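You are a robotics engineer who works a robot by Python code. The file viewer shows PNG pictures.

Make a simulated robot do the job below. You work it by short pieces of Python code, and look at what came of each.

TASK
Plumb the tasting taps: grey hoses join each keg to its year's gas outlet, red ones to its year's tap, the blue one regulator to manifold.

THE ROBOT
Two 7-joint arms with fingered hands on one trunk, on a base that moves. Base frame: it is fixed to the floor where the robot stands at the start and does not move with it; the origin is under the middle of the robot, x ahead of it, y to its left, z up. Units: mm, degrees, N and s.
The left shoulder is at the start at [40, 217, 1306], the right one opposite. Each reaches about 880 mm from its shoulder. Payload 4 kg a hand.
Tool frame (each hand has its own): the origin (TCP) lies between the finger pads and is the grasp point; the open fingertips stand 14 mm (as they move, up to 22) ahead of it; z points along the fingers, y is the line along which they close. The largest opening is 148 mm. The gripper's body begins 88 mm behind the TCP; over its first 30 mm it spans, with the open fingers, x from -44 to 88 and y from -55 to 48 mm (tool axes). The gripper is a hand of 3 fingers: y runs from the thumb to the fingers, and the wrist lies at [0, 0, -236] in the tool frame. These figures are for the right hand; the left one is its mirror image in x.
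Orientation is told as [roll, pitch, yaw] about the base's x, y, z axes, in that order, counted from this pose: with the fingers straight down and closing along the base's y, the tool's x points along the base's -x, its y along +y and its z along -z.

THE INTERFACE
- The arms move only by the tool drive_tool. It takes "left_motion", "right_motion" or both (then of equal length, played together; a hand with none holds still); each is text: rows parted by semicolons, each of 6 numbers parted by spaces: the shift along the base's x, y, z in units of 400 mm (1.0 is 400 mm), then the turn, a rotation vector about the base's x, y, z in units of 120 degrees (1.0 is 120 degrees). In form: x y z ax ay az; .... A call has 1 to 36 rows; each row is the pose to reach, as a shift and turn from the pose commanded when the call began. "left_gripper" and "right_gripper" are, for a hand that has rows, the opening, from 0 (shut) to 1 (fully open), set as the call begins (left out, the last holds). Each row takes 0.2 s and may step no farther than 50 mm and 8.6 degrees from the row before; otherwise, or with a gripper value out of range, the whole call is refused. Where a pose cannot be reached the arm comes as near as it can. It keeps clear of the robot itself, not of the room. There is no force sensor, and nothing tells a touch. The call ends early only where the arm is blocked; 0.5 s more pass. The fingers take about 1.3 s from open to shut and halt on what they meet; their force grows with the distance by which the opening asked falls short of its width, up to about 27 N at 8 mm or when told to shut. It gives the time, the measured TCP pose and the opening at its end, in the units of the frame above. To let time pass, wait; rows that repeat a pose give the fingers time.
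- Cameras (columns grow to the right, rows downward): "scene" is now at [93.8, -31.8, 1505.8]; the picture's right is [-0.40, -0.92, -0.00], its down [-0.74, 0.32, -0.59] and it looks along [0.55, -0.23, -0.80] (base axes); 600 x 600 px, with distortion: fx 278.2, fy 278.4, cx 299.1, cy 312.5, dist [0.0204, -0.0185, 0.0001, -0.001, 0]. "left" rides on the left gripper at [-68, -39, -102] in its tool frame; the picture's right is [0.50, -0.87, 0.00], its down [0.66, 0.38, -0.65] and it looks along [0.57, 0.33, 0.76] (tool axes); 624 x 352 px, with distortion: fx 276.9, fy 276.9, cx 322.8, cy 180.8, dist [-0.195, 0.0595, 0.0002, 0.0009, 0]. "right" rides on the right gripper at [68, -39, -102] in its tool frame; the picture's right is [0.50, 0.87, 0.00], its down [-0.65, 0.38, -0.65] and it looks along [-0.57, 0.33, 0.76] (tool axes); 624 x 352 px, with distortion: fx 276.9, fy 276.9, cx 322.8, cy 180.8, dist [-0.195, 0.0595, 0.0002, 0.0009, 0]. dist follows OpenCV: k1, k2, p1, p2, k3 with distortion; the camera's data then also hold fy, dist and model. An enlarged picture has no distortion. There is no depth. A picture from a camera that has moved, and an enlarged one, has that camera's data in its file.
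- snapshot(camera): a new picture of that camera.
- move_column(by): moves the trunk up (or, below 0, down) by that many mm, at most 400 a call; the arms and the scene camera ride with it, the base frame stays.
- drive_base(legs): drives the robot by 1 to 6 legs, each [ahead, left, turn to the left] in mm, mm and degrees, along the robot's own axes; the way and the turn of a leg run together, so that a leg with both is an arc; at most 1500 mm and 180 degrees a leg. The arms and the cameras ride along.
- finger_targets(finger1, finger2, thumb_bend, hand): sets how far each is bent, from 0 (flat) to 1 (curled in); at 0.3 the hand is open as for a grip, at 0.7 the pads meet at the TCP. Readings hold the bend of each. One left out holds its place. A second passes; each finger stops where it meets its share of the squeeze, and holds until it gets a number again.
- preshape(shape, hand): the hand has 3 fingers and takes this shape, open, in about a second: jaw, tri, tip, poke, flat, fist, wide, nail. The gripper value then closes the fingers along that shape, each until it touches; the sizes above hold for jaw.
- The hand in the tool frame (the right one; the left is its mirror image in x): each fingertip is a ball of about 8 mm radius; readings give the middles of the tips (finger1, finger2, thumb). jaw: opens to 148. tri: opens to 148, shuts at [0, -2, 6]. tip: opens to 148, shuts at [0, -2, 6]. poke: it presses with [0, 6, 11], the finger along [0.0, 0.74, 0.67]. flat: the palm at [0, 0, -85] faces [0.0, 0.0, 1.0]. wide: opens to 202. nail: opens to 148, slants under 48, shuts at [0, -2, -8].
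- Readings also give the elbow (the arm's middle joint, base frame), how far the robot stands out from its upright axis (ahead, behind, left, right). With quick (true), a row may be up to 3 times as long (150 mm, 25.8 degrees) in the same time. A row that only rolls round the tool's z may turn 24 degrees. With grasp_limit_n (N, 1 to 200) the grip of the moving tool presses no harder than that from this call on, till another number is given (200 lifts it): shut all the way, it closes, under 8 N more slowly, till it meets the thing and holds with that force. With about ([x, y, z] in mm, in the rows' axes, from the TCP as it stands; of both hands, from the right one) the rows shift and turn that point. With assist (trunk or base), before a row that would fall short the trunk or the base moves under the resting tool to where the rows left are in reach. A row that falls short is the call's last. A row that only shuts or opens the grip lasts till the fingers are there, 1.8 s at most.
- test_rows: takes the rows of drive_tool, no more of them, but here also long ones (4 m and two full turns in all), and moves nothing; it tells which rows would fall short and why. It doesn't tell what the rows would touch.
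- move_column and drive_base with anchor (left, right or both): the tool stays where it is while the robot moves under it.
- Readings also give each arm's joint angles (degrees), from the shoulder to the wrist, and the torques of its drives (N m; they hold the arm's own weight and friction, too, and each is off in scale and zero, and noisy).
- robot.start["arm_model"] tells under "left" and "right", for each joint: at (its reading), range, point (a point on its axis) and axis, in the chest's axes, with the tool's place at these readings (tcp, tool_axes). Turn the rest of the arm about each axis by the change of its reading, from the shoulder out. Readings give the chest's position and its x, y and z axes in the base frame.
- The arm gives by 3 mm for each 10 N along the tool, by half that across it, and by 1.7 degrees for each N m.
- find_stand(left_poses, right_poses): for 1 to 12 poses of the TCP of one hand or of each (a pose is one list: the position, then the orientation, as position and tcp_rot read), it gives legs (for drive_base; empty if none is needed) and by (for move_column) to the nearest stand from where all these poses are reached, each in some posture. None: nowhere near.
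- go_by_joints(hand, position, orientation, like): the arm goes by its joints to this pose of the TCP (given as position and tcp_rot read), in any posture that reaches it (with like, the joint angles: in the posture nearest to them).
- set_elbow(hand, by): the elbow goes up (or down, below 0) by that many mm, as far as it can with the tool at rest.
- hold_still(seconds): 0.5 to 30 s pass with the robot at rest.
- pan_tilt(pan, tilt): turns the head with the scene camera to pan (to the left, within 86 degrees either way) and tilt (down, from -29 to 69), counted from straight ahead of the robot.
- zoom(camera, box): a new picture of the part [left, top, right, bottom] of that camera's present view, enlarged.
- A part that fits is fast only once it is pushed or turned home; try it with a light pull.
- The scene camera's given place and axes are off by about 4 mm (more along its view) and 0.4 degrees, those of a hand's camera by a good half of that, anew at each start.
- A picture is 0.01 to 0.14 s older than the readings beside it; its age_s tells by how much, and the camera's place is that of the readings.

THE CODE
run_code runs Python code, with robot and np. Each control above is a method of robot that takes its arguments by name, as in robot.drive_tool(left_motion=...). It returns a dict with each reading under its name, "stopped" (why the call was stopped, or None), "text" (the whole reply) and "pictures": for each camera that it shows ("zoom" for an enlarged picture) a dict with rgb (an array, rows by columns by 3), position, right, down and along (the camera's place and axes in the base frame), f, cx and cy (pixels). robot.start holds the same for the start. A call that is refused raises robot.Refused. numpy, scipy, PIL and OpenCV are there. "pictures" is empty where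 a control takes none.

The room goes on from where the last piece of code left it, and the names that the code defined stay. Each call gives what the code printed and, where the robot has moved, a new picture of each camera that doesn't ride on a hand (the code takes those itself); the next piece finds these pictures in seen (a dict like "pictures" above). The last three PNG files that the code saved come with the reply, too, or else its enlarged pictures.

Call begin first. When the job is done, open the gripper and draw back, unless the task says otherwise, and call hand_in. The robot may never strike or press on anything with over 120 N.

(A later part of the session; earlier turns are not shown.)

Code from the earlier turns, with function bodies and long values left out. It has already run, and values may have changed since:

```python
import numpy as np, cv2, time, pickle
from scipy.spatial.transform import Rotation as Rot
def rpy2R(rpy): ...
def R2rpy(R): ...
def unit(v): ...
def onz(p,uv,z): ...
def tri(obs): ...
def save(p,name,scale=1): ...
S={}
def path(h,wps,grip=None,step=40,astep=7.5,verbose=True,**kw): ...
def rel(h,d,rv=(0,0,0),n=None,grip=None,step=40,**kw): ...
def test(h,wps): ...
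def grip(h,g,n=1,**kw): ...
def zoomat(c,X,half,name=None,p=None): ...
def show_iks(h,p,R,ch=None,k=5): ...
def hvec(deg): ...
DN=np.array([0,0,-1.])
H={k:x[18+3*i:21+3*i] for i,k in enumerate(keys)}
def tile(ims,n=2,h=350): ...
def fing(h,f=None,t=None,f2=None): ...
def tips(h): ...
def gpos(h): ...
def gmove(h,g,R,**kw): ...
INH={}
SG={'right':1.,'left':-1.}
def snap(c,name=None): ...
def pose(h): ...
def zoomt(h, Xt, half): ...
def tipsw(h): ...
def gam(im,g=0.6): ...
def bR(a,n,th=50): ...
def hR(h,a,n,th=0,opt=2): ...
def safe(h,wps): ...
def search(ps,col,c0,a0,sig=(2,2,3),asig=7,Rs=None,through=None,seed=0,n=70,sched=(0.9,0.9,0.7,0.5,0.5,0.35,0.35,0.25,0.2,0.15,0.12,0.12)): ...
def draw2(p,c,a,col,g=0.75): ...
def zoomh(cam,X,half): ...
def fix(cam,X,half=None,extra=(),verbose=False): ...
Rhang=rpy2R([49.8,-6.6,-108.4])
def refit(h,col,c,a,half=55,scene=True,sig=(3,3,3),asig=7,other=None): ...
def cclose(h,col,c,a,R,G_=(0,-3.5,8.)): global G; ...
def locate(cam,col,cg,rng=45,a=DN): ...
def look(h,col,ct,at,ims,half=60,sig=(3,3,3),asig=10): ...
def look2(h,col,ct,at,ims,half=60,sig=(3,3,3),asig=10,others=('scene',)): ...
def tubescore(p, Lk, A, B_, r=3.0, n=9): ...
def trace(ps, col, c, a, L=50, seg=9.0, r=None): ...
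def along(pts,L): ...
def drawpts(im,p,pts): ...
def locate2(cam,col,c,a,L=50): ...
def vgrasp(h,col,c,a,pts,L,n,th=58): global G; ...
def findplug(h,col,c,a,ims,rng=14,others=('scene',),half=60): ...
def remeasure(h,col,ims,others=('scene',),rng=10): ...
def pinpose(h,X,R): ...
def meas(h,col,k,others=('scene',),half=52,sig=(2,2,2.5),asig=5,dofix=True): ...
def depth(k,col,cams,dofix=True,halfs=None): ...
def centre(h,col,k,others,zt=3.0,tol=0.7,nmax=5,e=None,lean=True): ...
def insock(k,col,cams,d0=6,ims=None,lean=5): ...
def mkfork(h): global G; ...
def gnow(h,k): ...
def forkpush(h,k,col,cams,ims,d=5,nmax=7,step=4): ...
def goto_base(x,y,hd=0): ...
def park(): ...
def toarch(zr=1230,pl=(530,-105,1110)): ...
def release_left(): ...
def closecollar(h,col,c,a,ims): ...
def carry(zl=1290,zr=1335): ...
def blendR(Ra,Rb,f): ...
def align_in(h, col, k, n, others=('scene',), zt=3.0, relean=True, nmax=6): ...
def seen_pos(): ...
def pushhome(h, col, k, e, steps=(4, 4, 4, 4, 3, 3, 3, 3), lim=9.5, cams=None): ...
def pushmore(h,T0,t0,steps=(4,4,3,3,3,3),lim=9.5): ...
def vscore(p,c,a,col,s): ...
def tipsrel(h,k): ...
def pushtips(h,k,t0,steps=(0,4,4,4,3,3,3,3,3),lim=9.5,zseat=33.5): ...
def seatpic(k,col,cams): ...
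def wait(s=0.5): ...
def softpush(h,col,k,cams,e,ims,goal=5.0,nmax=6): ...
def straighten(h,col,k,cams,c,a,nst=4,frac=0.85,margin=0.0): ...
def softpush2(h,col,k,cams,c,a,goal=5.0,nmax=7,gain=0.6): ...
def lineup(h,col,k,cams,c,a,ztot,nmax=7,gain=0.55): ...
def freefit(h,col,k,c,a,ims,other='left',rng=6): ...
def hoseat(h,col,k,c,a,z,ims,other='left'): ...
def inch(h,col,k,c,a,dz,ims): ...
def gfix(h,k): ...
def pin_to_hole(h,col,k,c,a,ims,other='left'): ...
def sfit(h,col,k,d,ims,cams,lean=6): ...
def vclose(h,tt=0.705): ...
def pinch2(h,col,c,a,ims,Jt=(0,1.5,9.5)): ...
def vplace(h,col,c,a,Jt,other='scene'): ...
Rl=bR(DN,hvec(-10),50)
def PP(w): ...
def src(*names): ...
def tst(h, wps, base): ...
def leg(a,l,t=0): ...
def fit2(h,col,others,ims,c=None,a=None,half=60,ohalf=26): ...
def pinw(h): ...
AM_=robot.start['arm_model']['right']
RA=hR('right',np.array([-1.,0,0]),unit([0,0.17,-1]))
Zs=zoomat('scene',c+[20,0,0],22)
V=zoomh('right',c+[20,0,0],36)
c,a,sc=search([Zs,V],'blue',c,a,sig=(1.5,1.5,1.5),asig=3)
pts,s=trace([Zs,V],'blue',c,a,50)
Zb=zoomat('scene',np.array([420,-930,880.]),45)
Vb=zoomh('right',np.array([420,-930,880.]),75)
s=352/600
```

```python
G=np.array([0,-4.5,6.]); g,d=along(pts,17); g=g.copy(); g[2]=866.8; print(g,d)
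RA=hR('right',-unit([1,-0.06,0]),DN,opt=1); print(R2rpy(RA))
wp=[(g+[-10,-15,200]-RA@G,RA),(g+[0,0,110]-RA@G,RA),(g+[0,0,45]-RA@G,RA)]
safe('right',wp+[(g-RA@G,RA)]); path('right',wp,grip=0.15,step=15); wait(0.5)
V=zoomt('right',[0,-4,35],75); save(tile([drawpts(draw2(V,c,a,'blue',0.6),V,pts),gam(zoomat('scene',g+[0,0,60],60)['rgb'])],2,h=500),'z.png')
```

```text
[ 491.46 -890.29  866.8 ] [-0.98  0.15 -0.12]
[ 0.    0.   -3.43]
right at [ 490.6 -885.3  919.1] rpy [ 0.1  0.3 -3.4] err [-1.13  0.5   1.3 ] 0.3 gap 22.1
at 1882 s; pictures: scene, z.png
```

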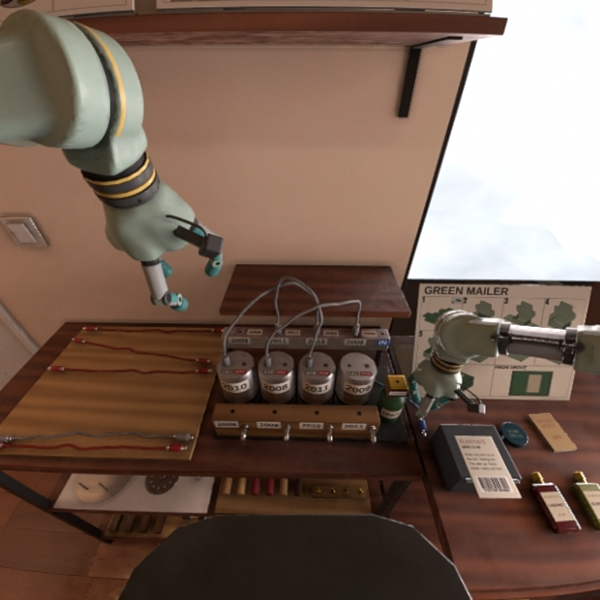

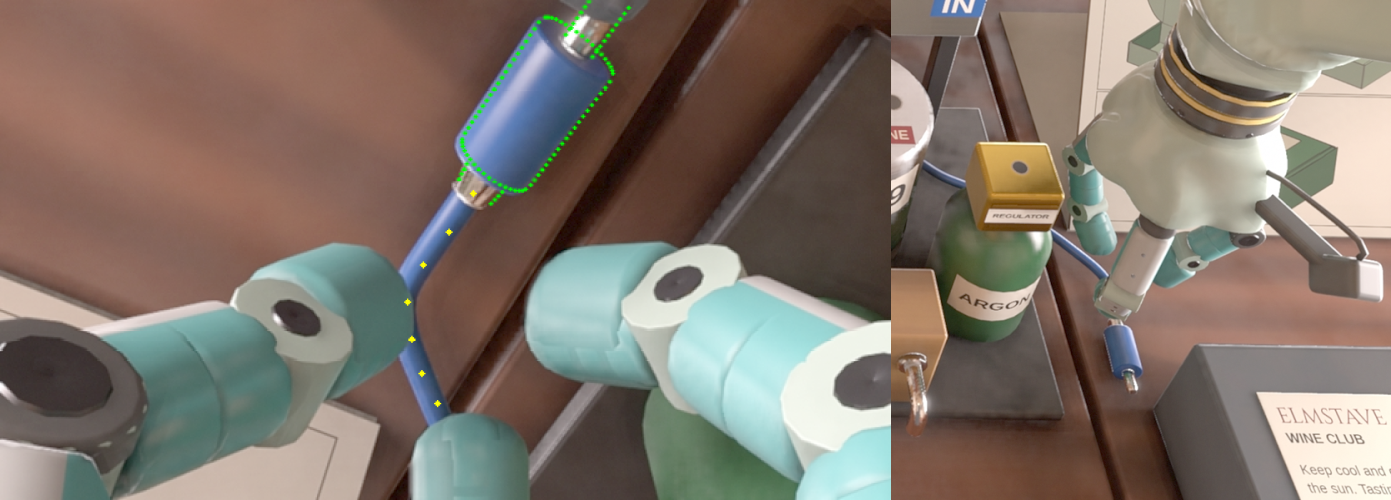

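```python
h='right'
g=np.array([498.3,-892.3,866.6])
gmove(h,g+[0,0,14],RA,step=10,verbose=False); wait(); V=zoomt(h,G,70); e=gpos(h)-g; print(e)
rel(h,[-e[0]*0.6,-e[1]*0.6,-e[2]-0.5],n=4); wait(); V=zoomt(h,G,70); e=gpos(h)-g; print(e,tipsw(h)[:,2],S['right_joint torques'][:4])
ims=[drawpts(gam(V['rgb']),V,pts),gam(zoomat('scene',g+[0,0,40],50)['rgb'])]
save(tile(ims,2,h=450),'z.png')
```

```text
[-0.13  0.08 11.82]
[-0.33  0.71  2.97] [870.09 869.14 870.27] [14.32, 1.49, 4.56, 1.29]
at 1886 s; pictures: scene, z.png
```

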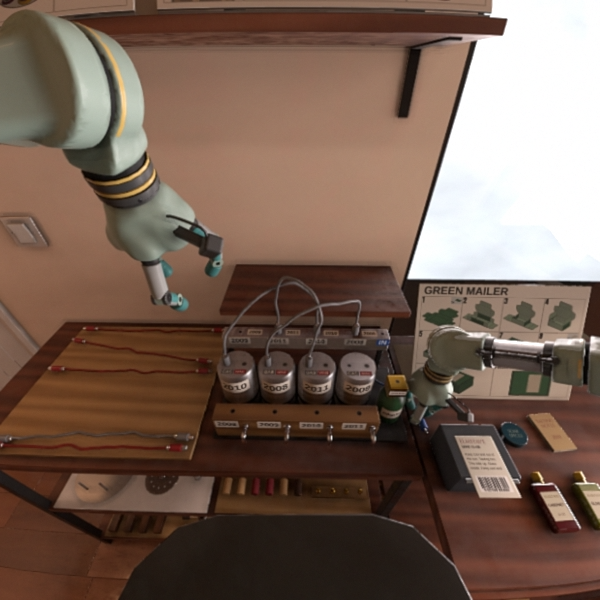

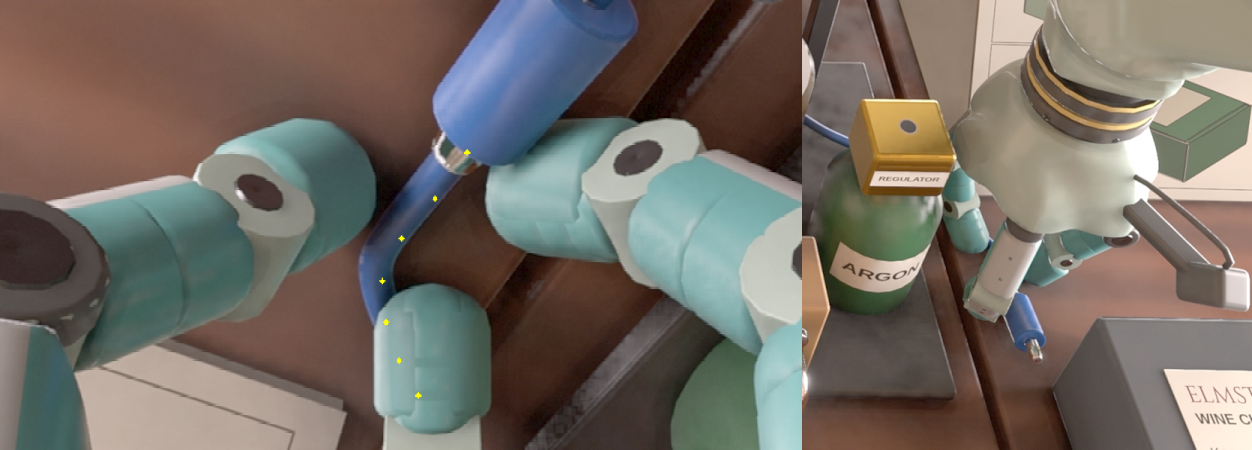

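```python
rel(h,[0,-1,-2.5],n=1); wait(); V=zoomt(h,G,70); print(gpos(h)-g,tipsw(h)[:,2],S['right_joint torques'][:4])
grip(h,0,3); wait(0.5); print(tips(h).ravel(),S[h+'_finger_gap'])
ims=[gam(zoomt(h,G,70)['rgb'])]
rel(h,[0,0,12],n=4); rel(h,[-8,0,25],n=4); wait(); V=zoomt(h,G,80); print(tips(h).ravel(),S[h+'_finger_gap'])
ims+=[gam(V['rgb']),gam(snap(h)['rgb']),gam(zoomat('scene',g+[40,30,40],55)['rgb'])]
save(tile(ims,2,h=400),'z.png')
```

```text
[0.35 0.31 1.86] [867.84 867.88 869.12] [12.48, 1.78, 3.63, 0.74]
[  2.5   3.1   3.4  -5.8   4.6   6.8  -0.2 -10.5   6.9] 0.2
[ 2.9  3.1  3.6 -3.7  2.7  6.2 -0.2 -7.8  6. ] 0.1
at 1893 s; pictures: scene, z.png
```

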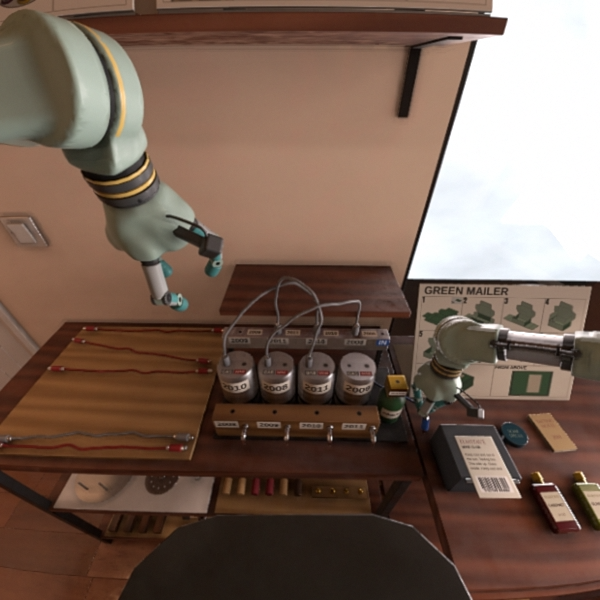

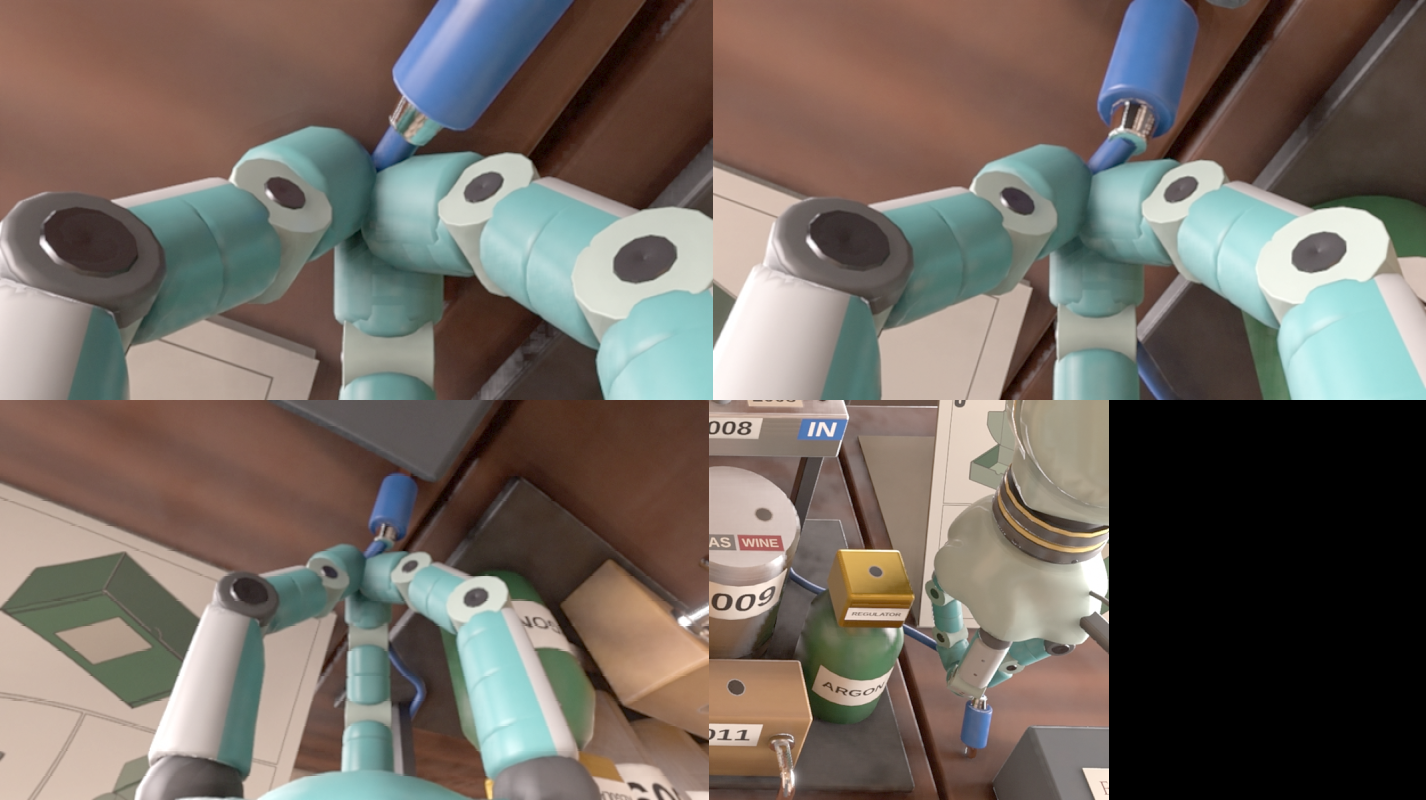

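```python
ims=[]
for dv in ([-5,0,45],[-12,0,45],[-12,0,45]):
    rel(h,dv,n=9); wait(0.5); print(tips(h).ravel(),pose(h)[0])
    ims+=[gam(snap(h)['rgb']),gam(zoomat('scene',np.array([550,-840,930.]),55)['rgb'])]
save(tile(ims,2,h=400),'z.png')
```

```text
[ 2.9  3.1  3.6 -3.7  2.7  6.2 -0.2 -7.8  6. ] [ 484.7 -887.3  951.7]
[ 2.9  3.1  3.6 -3.7  2.7  6.2 -0.2 -7.8  6. ] [ 473.5 -887.4  997.9]
[ 2.9  3.1  3.6 -3.7  2.7  6.2 -0.2 -7.8  6. ] [ 460.3 -885.6 1041.6]
at 1905 s; pictures: scene, z.png
```

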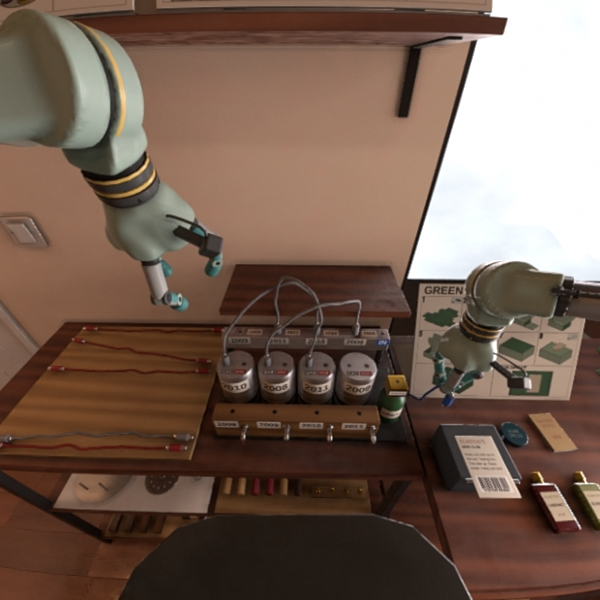

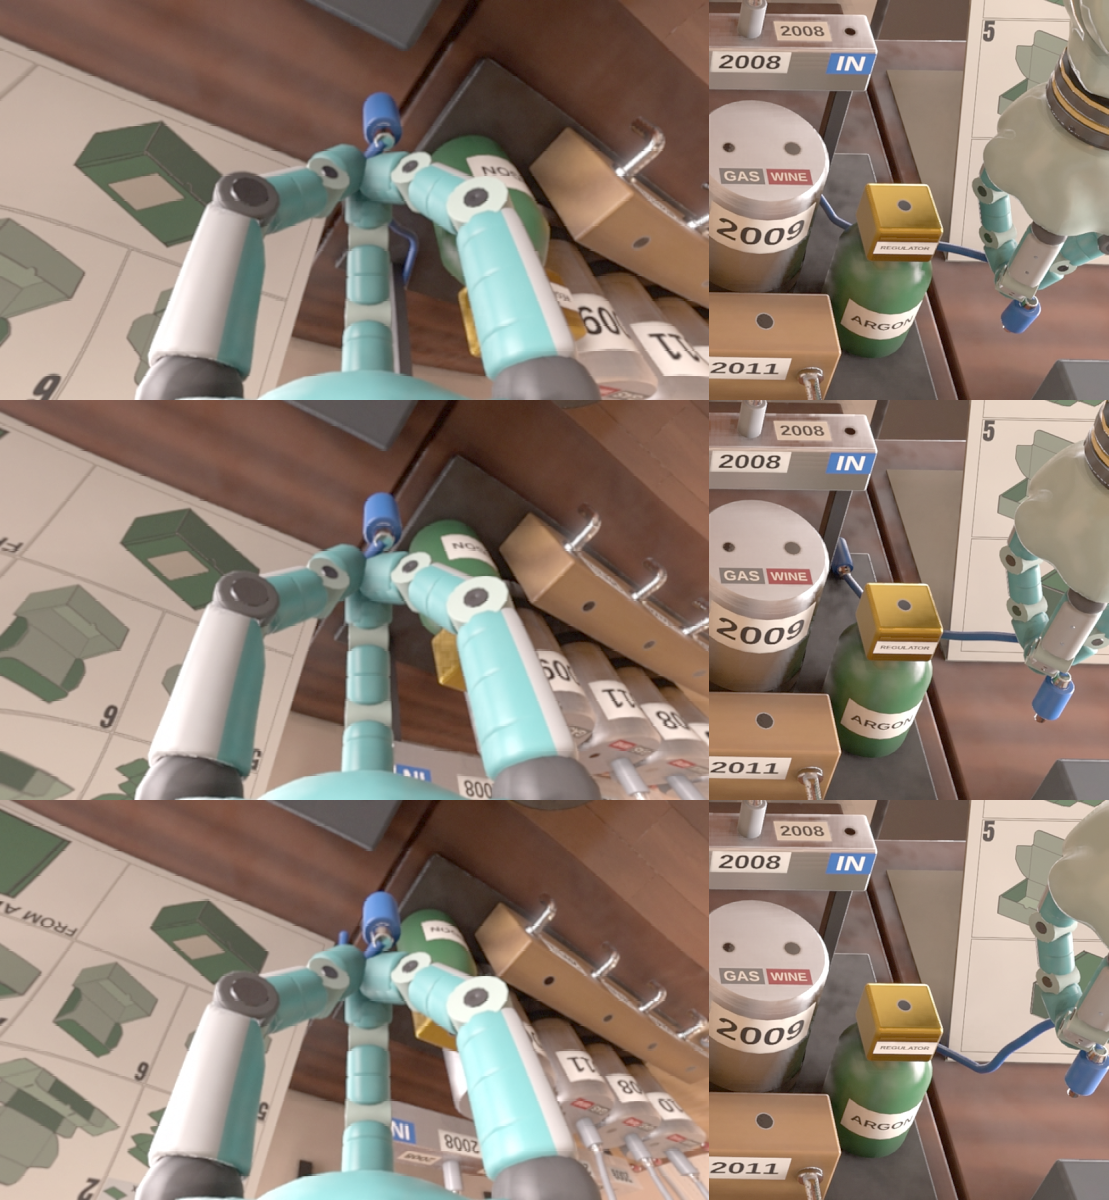

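```python
ims=[]
for dv in ([-10,0,50],[-5,0,60],[0,0,80]):
    rel(h,dv,n=10); wait(0.5); print(tips(h).ravel(),pose(h)[0])
    ims+=[gam(snap(h)['rgb']),gam(zoomat('scene',pose(h)[0]+[20,20,-110],80)['rgb'])]
save(tile(ims,2,h=400),'z.png')
```

```text
[ 2.9  3.1  3.6 -3.7  2.7  6.2 -0.2 -7.8  6. ] [ 451.6 -886.3 1092.7]
[ 2.9  3.1  3.6 -3.7  2.7  6.2 -0.2 -7.8  6. ] [ 446.1 -886.8 1151.7]
[ 2.9  3.1  3.6 -3.7  2.7  6.2 -0.2 -7.8  6. ] [ 446.2 -888.8 1231.5]
at 1917 s; pictures: scene, z.png
```

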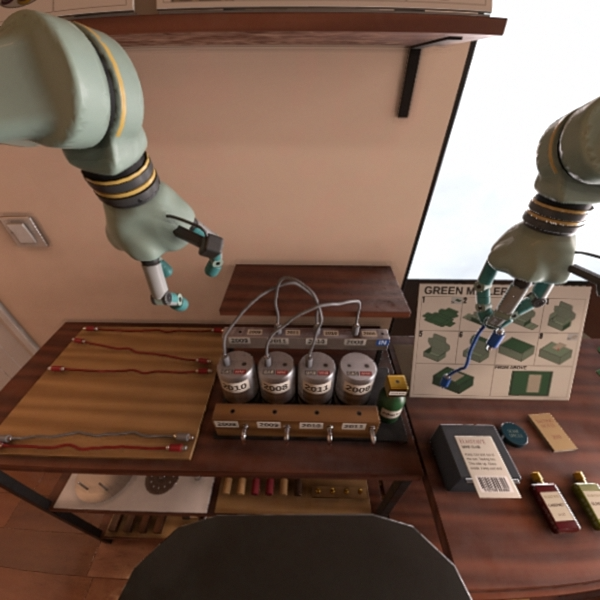

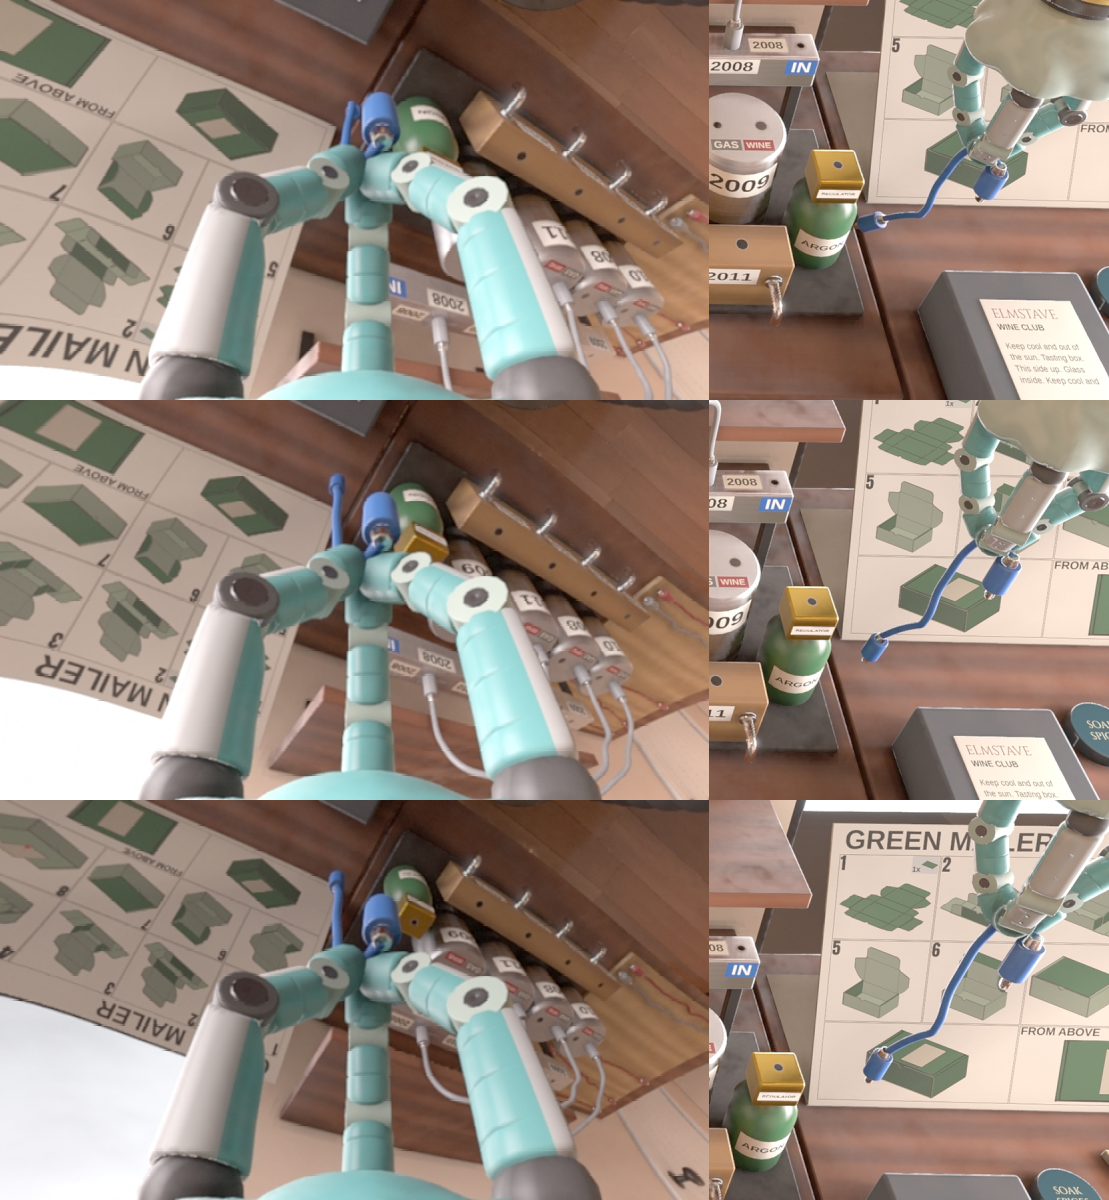

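```python
Rh2=rpy2R([0,0,35]); wp=[(np.array([445,-870,1320.]),rpy2R([0,0,15])),(np.array([445,-810,1370.]),Rh2)]
safe('right',wp); path('right',wp,step=10,astep=3); print(tips('right').ravel())
Rl=bR(DN,hvec(-45),58); wp=[(np.array([400,-690,1200.]),Rl)]; safe('left',[(np.array([400,-600,1260.]),Rl)]+wp); path('left',[(np.array([400,-600,1260.]),Rl)]+wp,grip=0.4,step=20); wait(8)
save(tile([gam(snap('left')['rgb']),gam(snap('right')['rgb'])],2,h=400),'z.png')
```

```text
Traceback (most recent call last):
  File "code274", line 2, in <module>
    safe('right',wp); path('right',wp,step=10,astep=3); print(tips('right').ravel())
    ~~~~^^^^^^^^^^^^
  File "code71", line 3, in safe
    if not t.startswith('every row'): raise RuntimeError(t)
                                      ^^^^^^^^^^^^^^^^^^^^^
RuntimeError: right hand would fall short: row 1, 2 (row 1: joint 5 at its end (1 is at the shoulder); short by 16.0 mm and 4.0 degrees; another posture of the arm reaches the last pose; with assist the robot looks for a place from which the rows are in reach)
right fingertips at the last pose, as now bent (base frame): [[438.0, -809.0, 1368.0], [444.0, -805.0, 1365.0], [447.0, -817.0, 1365.0]]
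at 1918 s; pictures: scene
```

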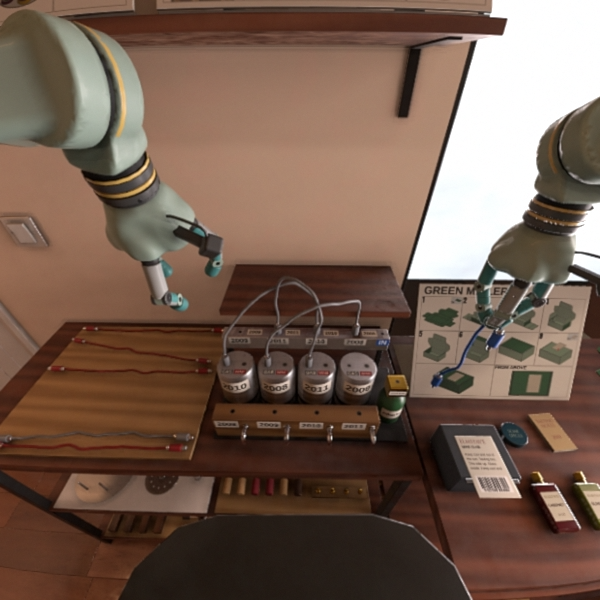

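```python
for r_,y_ in ((20,10),(28,10),(35,10)):
    wp=[(np.array([445,-865,1300.]),rpy2R([r_*0.7,0,y_*0.5])),(np.array([440,-800,1355.]),rpy2R([r_,0,y_]))]
    t=test('right',wp); print(r_,t[:120])
    if t.startswith('every'): break
safe('right',wp); path('right',wp,step=10,astep=3); print(tips('right').ravel())
Rl=bR(DN,hvec(-45),58); wp=[(np.array([400,-600,1260.]),Rl),(np.array([400,-690,1190.]),Rl)]; safe('left',wp); path('left',wp,grip=0.4,step=20); wait(8)
save(tile([gam(snap('left')['rgb']),gam(snap('right')['rgb'])],2,h=400),'z.png')
```

```text
20 right hand would fall short: row 1, 2 (row 1: joint 5 at its end (1 is at the shoulder); short by 17.0 mm and 4.0 degree
28 right hand would fall short: row 1, 2 (row 1: joint 5 at its end (1 is at the shoulder); short by 21.0 mm and 6.0 degree
35 right hand would fall short: row 1, 2 (row 1: joint 5 at its end (1 is at the shoulder); short by 25.0 mm and 9.0 degree
Traceback (most recent call last):
  File "code275", line 5, in <module>
    safe('right',wp); path('right',wp,step=10,astep=3); print(tips('right').ravel())
    ~~~~^^^^^^^^^^^^
  File "code71", line 3, in safe
    if not t.startswith('every row'): raise RuntimeError(t)
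                                      ^^^^^^^^^^^^^^^^^^^^^
RuntimeError: right hand would fall short: row 1, 2 (row 1: joint 5 at its end (1 is at the shoulder); short by 25.0 mm and 9.0 degrees; another posture of the arm reaches the last pose; with assist the robot looks for a place from which the rows are in reach)
right fingertips at the last pose, as now bent (base frame): [[434.0, -796.0, 1356.0], [441.0, -794.0, 1353.0], [438.0, -803.0, 1347.0]]
at 1918 s; pictures: scene
```

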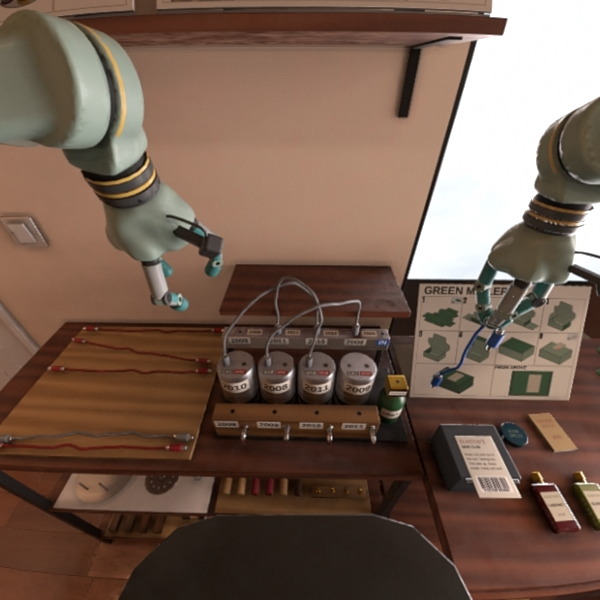

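```python
print(S['right_joint angles'],S['trunk travel left (down, up)'])
def Ryt(yaw,tilt): return Rot.from_euler('y',-tilt,degrees=True).as_matrix()@rpy2R([0,0,yaw])
for z in (1350,1320,1290):
  for tilt in (10,20,30):
    wp=[(np.array([450,-885,1235.]),Ryt(40,tilt*0.3)),(np.array([450,-870,1260.]),Ryt(75,tilt*0.8)),(np.array([450,-820,float(z)]),Ryt(80,tilt))]
    t=test('right',wp); print(z,tilt,t[:110].replace('\n',' '))
```

```text
[130.6, 54.0, -113.1, 107.1, 152.6, -114.9, 1.0] [-463.0, 42.0]
1350 10 every row is in reach right fingertips at the last pose, as now bent (base frame): [[445.0, -822.0, 1348.0], [
1350 20 every row is in reach right fingertips at the last pose, as now bent (base frame): [[445.0, -822.0, 1347.0], [
1350 30 every row is in reach right fingertips at the last pose, as now bent (base frame): [[446.0, -822.0, 1347.0], [
1320 10 every row is in reach right fingertips at the last pose, as now bent (base frame): [[445.0, -822.0, 1318.0], [
1320 20 every row is in reach right fingertips at the last pose, as now bent (base frame): [[445.0, -822.0, 1317.0], [
1320 30 every row is in reach right fingertips at the last pose, as now bent (base frame): [[446.0, -822.0, 1317.0], [
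1290 10 every row is in reach right fingertips at the last pose, as now bent (base frame): [[445.0, -822.0, 1288.0], [
1290 20 every row is in reach right fingertips at the last pose, as now bent (base frame): [[445.0, -822.0, 1287.0], [
1290 30 every row is in reach right fingertips at the last pose, as now bent (base frame): [[446.0, -822.0, 1287.0], [
at 1918 s; pictures: scene
```

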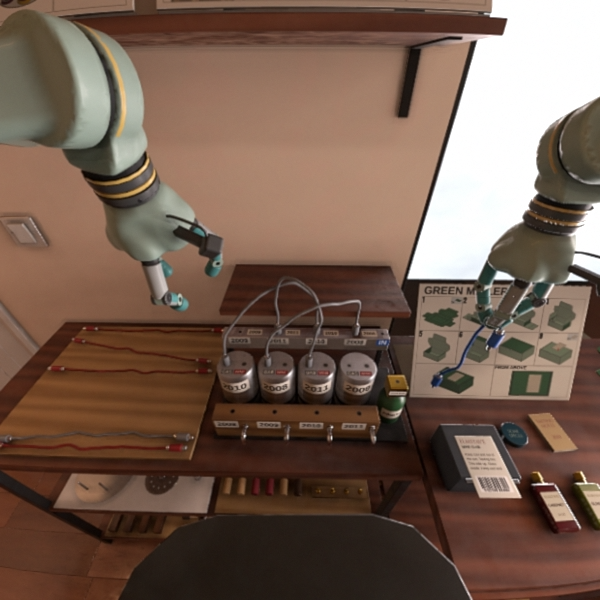

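```python
tilt=14
wp=[(np.array([450,-885,1240.]),Ryt(40,tilt*0.3)),(np.array([450,-870,1270.]),Ryt(75,tilt*0.8)),(np.array([450,-820,1350.]),Ryt(80,tilt))]
safe('right',wp); path('right',wp,step=8,astep=3); print(tips('right').ravel())
Rl=bR(DN,hvec(-45),58); wp=[(np.array([400,-600,1260.]),Rl),(np.array([395,-700,1170.]),Rl)]; safe('left',wp); path('left',wp,grip=0.4,step=20); wait(8)
save(tile([gam(snap('left')['rgb']),gam(snap('right')['rgb'])],2,h=400),'z.png')
```

```text
right at [ 449.1 -819.4 1350.5] rpy [-13.6  -2.5  80. ] err [-0.9  0.6  0.5] 0.4 gap 0.1
[ 1.8  2.8  3.3 -4.6  1.8  6.6 -0.2 -7.8  6. ]
left at [ 395.6 -701.  1172.9] rpy [  32.1   -0.1 -135. ] err [ 0.6 -1.   2.9] 0.1 gap 58.9
at 1940 s; pictures: scene, z.png
```

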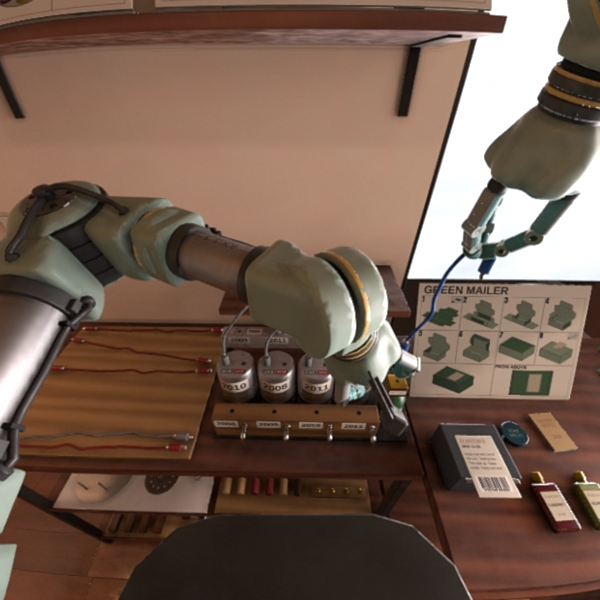

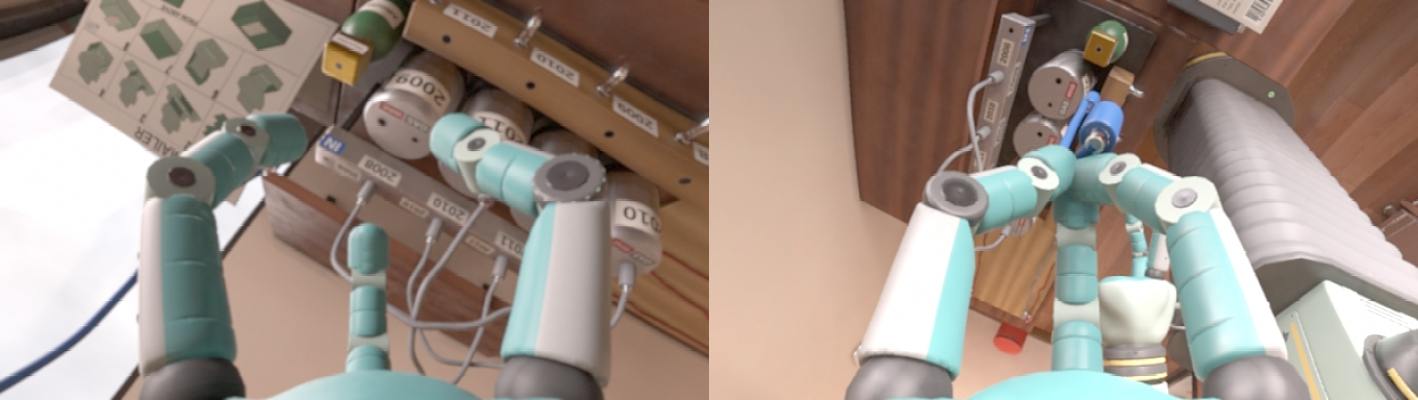

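```python
wp=[(np.array([395,-660,1190.]),Rl)]; path('left',wp,step=20); wait(2)
Zs=zoomat('scene',np.array([450,-785,1140.]),35); Vr=zoomh('right',np.array([450,-785,1140.]),40); Vl=zoomh('left',np.array([450,-785,1140.]),70)
save(tile([gam(Zs['rgb']),gam(Vr['rgb']),gam(Vl['rgb'])],3,h=350),'z.png')
```

```text
left at [ 394.9 -660.2 1191.4] rpy [  32.1   -0.1 -135.1] err [-0.1 -0.2  1.4] 0.2 gap 58.9
at 1943 s; pictures: scene, z.png
```

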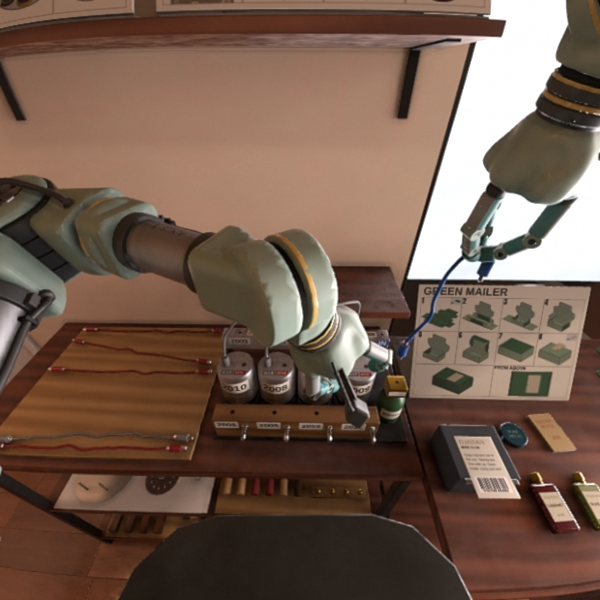

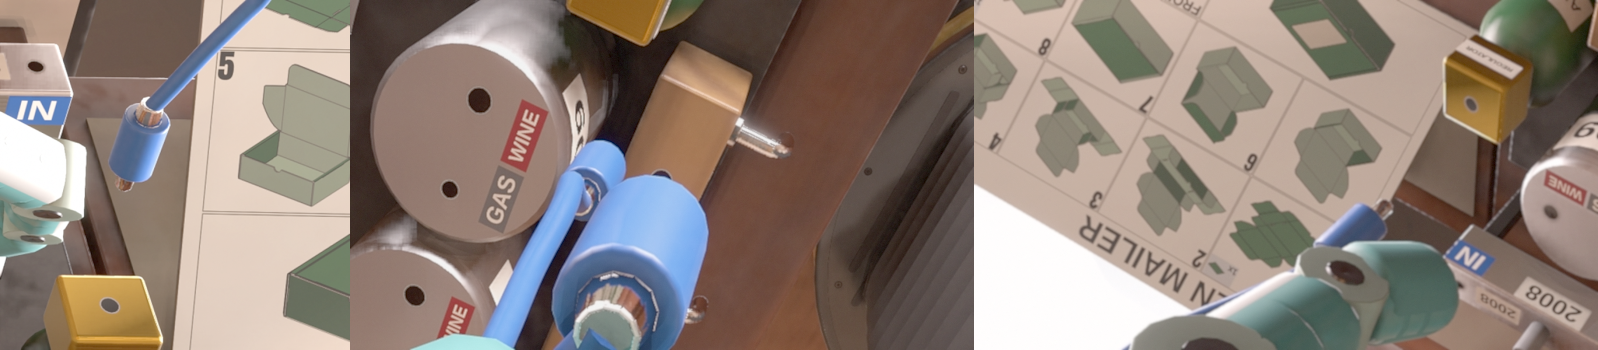

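```python
c,res=tri([(Zs,(139*600/350,143*600/350)),(Vl,(378,232)),(Vr,(247,168))]); print(c,res)
c,a,sc=search([Zs,Vl,Vr],'blue',c,DN,sig=(3,3,3),asig=8); print(c,a,sc)
pts,s=trace([Zs,Vr],'blue',c,a,50); print((pts-c).round(1),s)
P=c+[0,0,28]-hvec(-45)*75+[0,0,25]; safe('left',[(P,Rl)]); path('left',[(P,Rl)],step=15); wait(3)
c,a,im,s=refit('left','blue',c,a,half=70,scene=False,sig=(2,2,1.5),asig=4)
V=zoomh('left',c+[0,0,25],80)
save(tile([drawpts(draw2(V,c,a,'blue'),V,pts),drawpts(draw2(Zs,c,a,'blue'),Zs,pts)],2,h=400),'z.png')
```

```text
[ 469.63 -779.99 1133.61] [1.09 0.22 1.21]
[ 469.26 -778.13 1135.8 ] [-0.02  0.03 -1.  ] [40.6, 22.9, 34.2]
[[  0.4  -0.6  20.7]
 [ -1.6  -3.1  29.1]
 [ -2.9  -6.4  37.4]
 [ -3.4  -9.7  45.7]
 [ -3.2 -13.   54.1]
 [ -4.5 -16.3  62.4]
 [ -4.2 -19.6  70.7]] 1.7684237861097343
left at [ 416.8 -724.8 1190.8] rpy [  32.1    0.1 -135.1] err [0.57 0.3  2.  ] 0.2 gap 58.9
plug [ 468.18 -777.76 1135.18] [-0.07  0.04 -1.  ] [46.6] tool [-0.46 34.77 85.34] [-0.02 -0.6   0.8 ]
at 1948 s; pictures: scene, z.png
```

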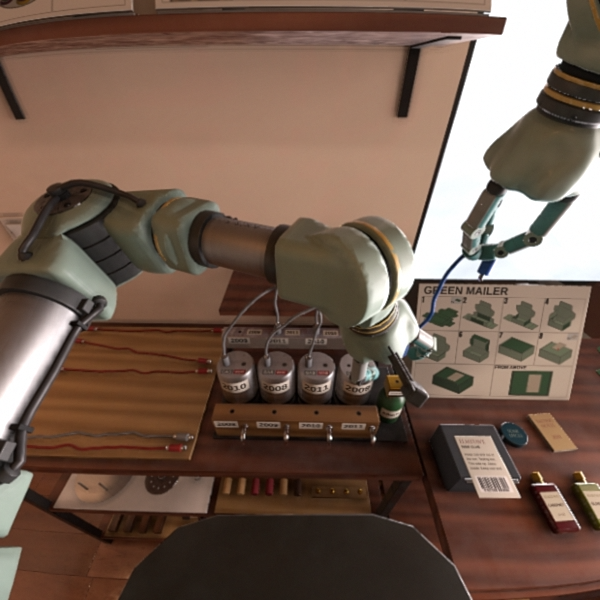

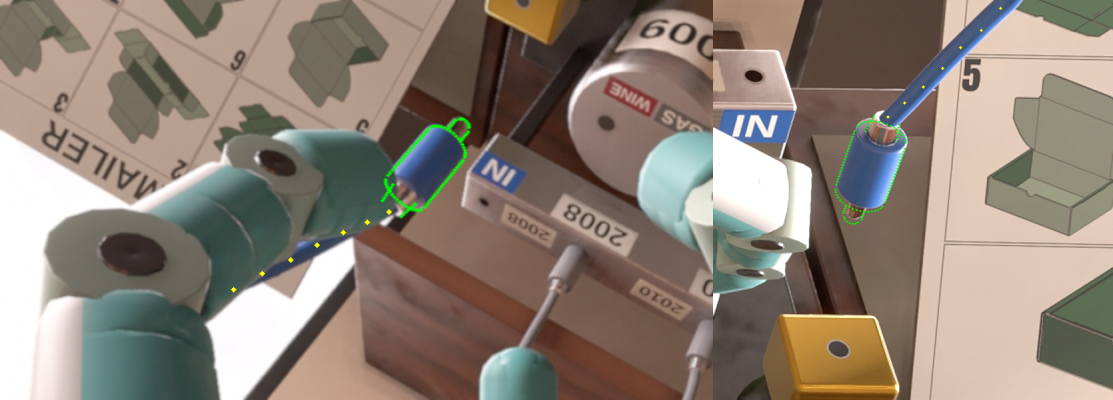

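```python
G=np.array([0,-8,9.]); n=hvec(-45); J=c-20.7*a
wp=[(J-32*n+[0,0,4]-Rl@G,Rl)]; safe('left',wp+[(J-Rl@G,Rl)]); path('left',wp,step=12); wait(2)
c,a,im,s=refit('left','blue',c,a,half=70,scene=False,sig=(2,2,1.5),asig=4); J=c-20.7*a
gmove('left',J,Rl,step=6); wait(2)
c,a,im2=vplace('left','blue',c,a,G)
Vr=zoomh('right',J,40)
save(tile(im+[im2,gam(Vr['rgb'])],2),'z.png')
```

```text
left at [ 450.4 -757.6 1171.1] rpy [  32.    0. -135.] err [ 1.95 -0.19 -0.59] 0.0 gap 58.9
plug [ 468.88 -778.01 1136.22] [-0.1  -0.01 -1.  ] [52.1] tool [-0.5   5.72 43.9 ] [-0.07 -0.58  0.81]
left at [ 472.7 -778.9 1169.4] rpy [  32.    0. -135.] err [0.41 0.43 0.7 ] 0.0 gap 58.9
J tool [-0.46 -9.08  9.26] [-0.03  0.01 -1.  ] [58.8]
at 1955 s; pictures: scene, z.png
```

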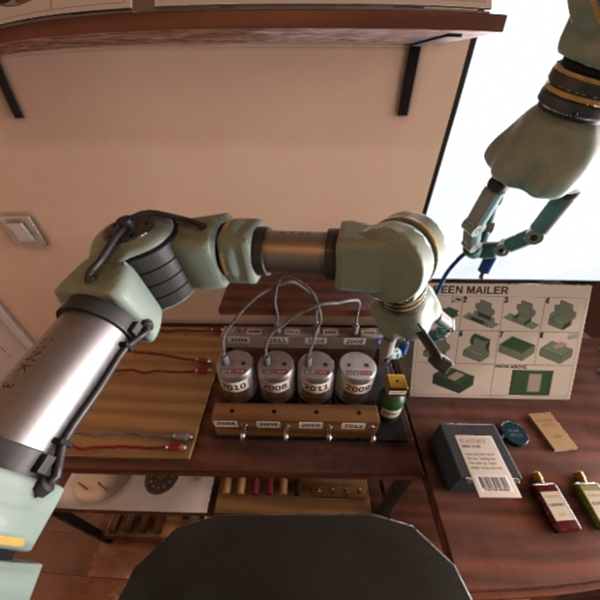

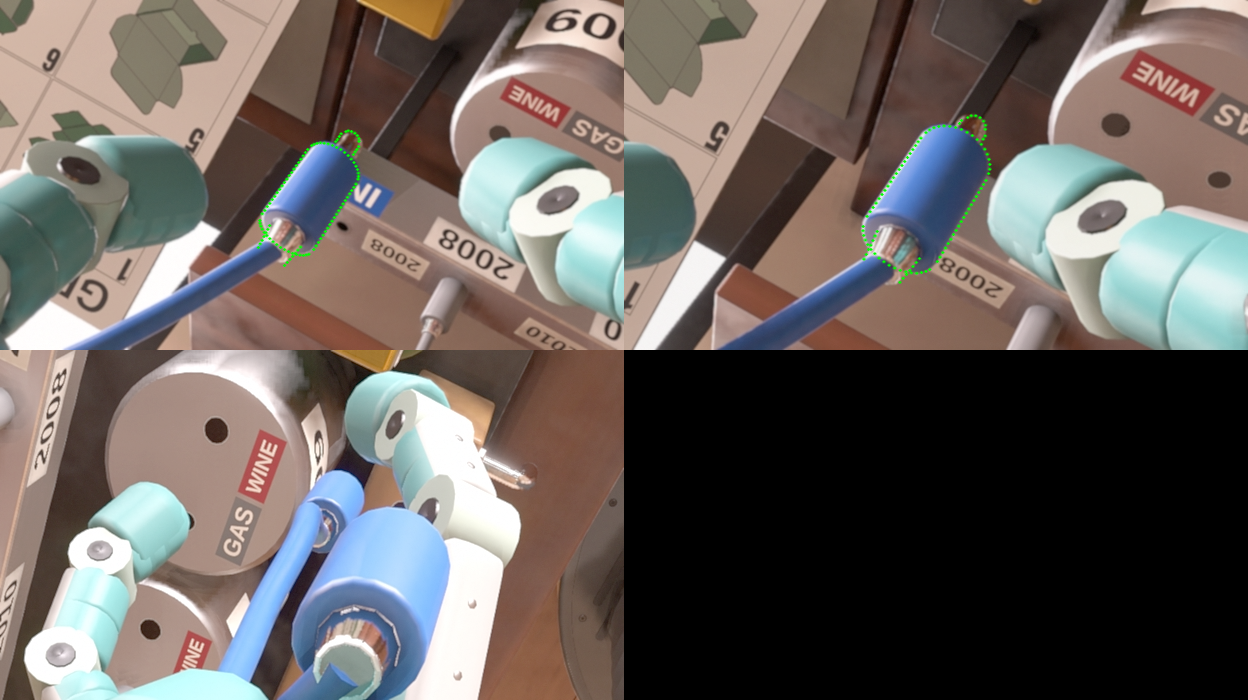

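```python
h='left'; ims=[]
fing(h,0.66,0.60); fing(h,0.71,None); print(tips(h).ravel()); ims.append(gam(zoomt(h,[0,-4,14],50)['rgb']))
fing(h,None,0.665); print(tips(h).ravel()); fing(h,None,0.705); wait(1); print(tips(h).ravel()); ims.append(gam(zoomt(h,[0,-4,14],50)['rgb']))
INH['left']=(np.array([0,-11,31.]),unit([0,-0.3,0.95]))
c,a=fit2('left','blue',['right'],ims,ohalf=36)
save(tile(ims,2),'z.png')
```

```text
[ -7.1   3.    4.8   7.1   3.1   5.2   0.1 -26.6   6. ]
[ -7.1   3.    4.8   6.    4.1   4.9  -0.4 -15.9   5.7]
[ -7.1   5.    6.6   6.4   6.4   6.2  -0.7 -12.    8.3]
left plug [ 481.07 -781.54 1140.09] [ 0.19 -0.2  -0.96] [23, 15] tool (array([ 4.84, -9.72, 28.21]), array([-0.  , -0.28,  0.96])) J tool [ 4.89 -4.    8.31]
at 1960 s; pictures: scene, z.png
```

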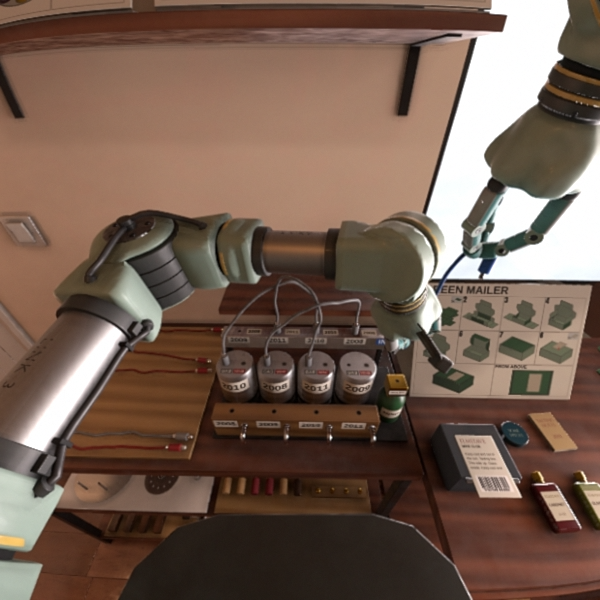

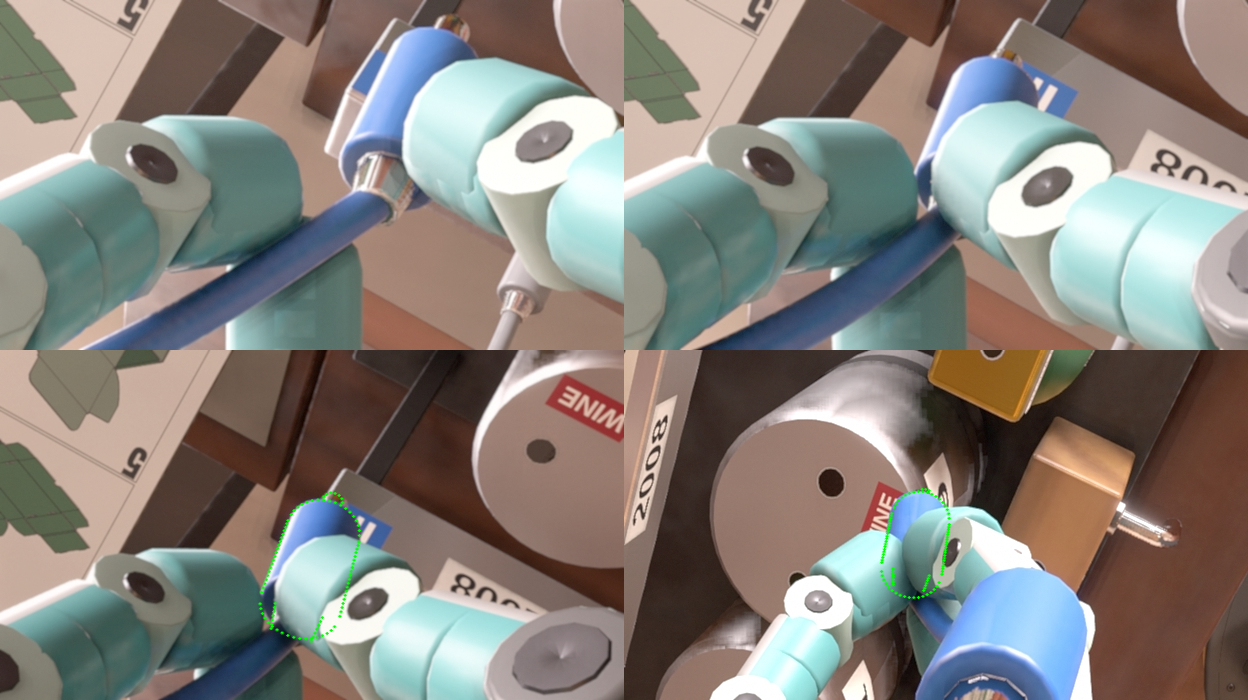

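```python
fing(h,None,0.58); fing(h,0.62,None); wait(3)
P,R_=pose(h); c,a=findplug(h,'blue',P+R_@np.array([0,-20,26.]),DN,[],rng=8,others=(),half=60); J=c-20.7*a
Vr=zoomh('right',J+[0,0,20],40); V=zoomh('left',J+[0,0,15],70); pts,s=trace([V,Vr],'blue',c,a,36); print((pts-J).round(1),s)
d=unit(pts[0]-pts[3]); print('hose dir',d)
n=hvec(-72); sd=np.cross(DN,n); dd=unit(DN+sd*(d@sd)*0.9); Rl2=bR(dd,n,62); print(R2rpy(Rl2),'wrist',J-236*Rl2[:,2],'hose in tool',Rl2.T@d)
G=np.array([0,-8,9.]); safe(h,[(J-Rl2@G,Rl2)])
save(tile([drawpts(draw2(p,c,a,'blue'),p,pts) for p in (V,Vr)],2),'z.png')
```

```text
plug [ 470.58 -779.68 1134.55] [-0.07 -0.02 -1.  ] [50.6] tool (array([ -1.33, -20.  ,  28.22]), array([-0.06, -0.56,  0.82]))
[[  0.    0.    0. ]
 [ -0.1  -4.4   7.9]
 [ -1.   -8.7  15.7]
 [ -1.4 -10.8  24.4]
 [ -1.9 -14.5  32.7]
 [ -2.3 -18.9  40.5]] 1.828936437686067
hose dir [ 0.05  0.41 -0.91]
[  28.      9.03 -162.  ] wrist [ 406.76 -684.05 1360.98] hose in tool [ 0.03 -0.76  0.65]
at 1965 s; pictures: scene, z.png
```

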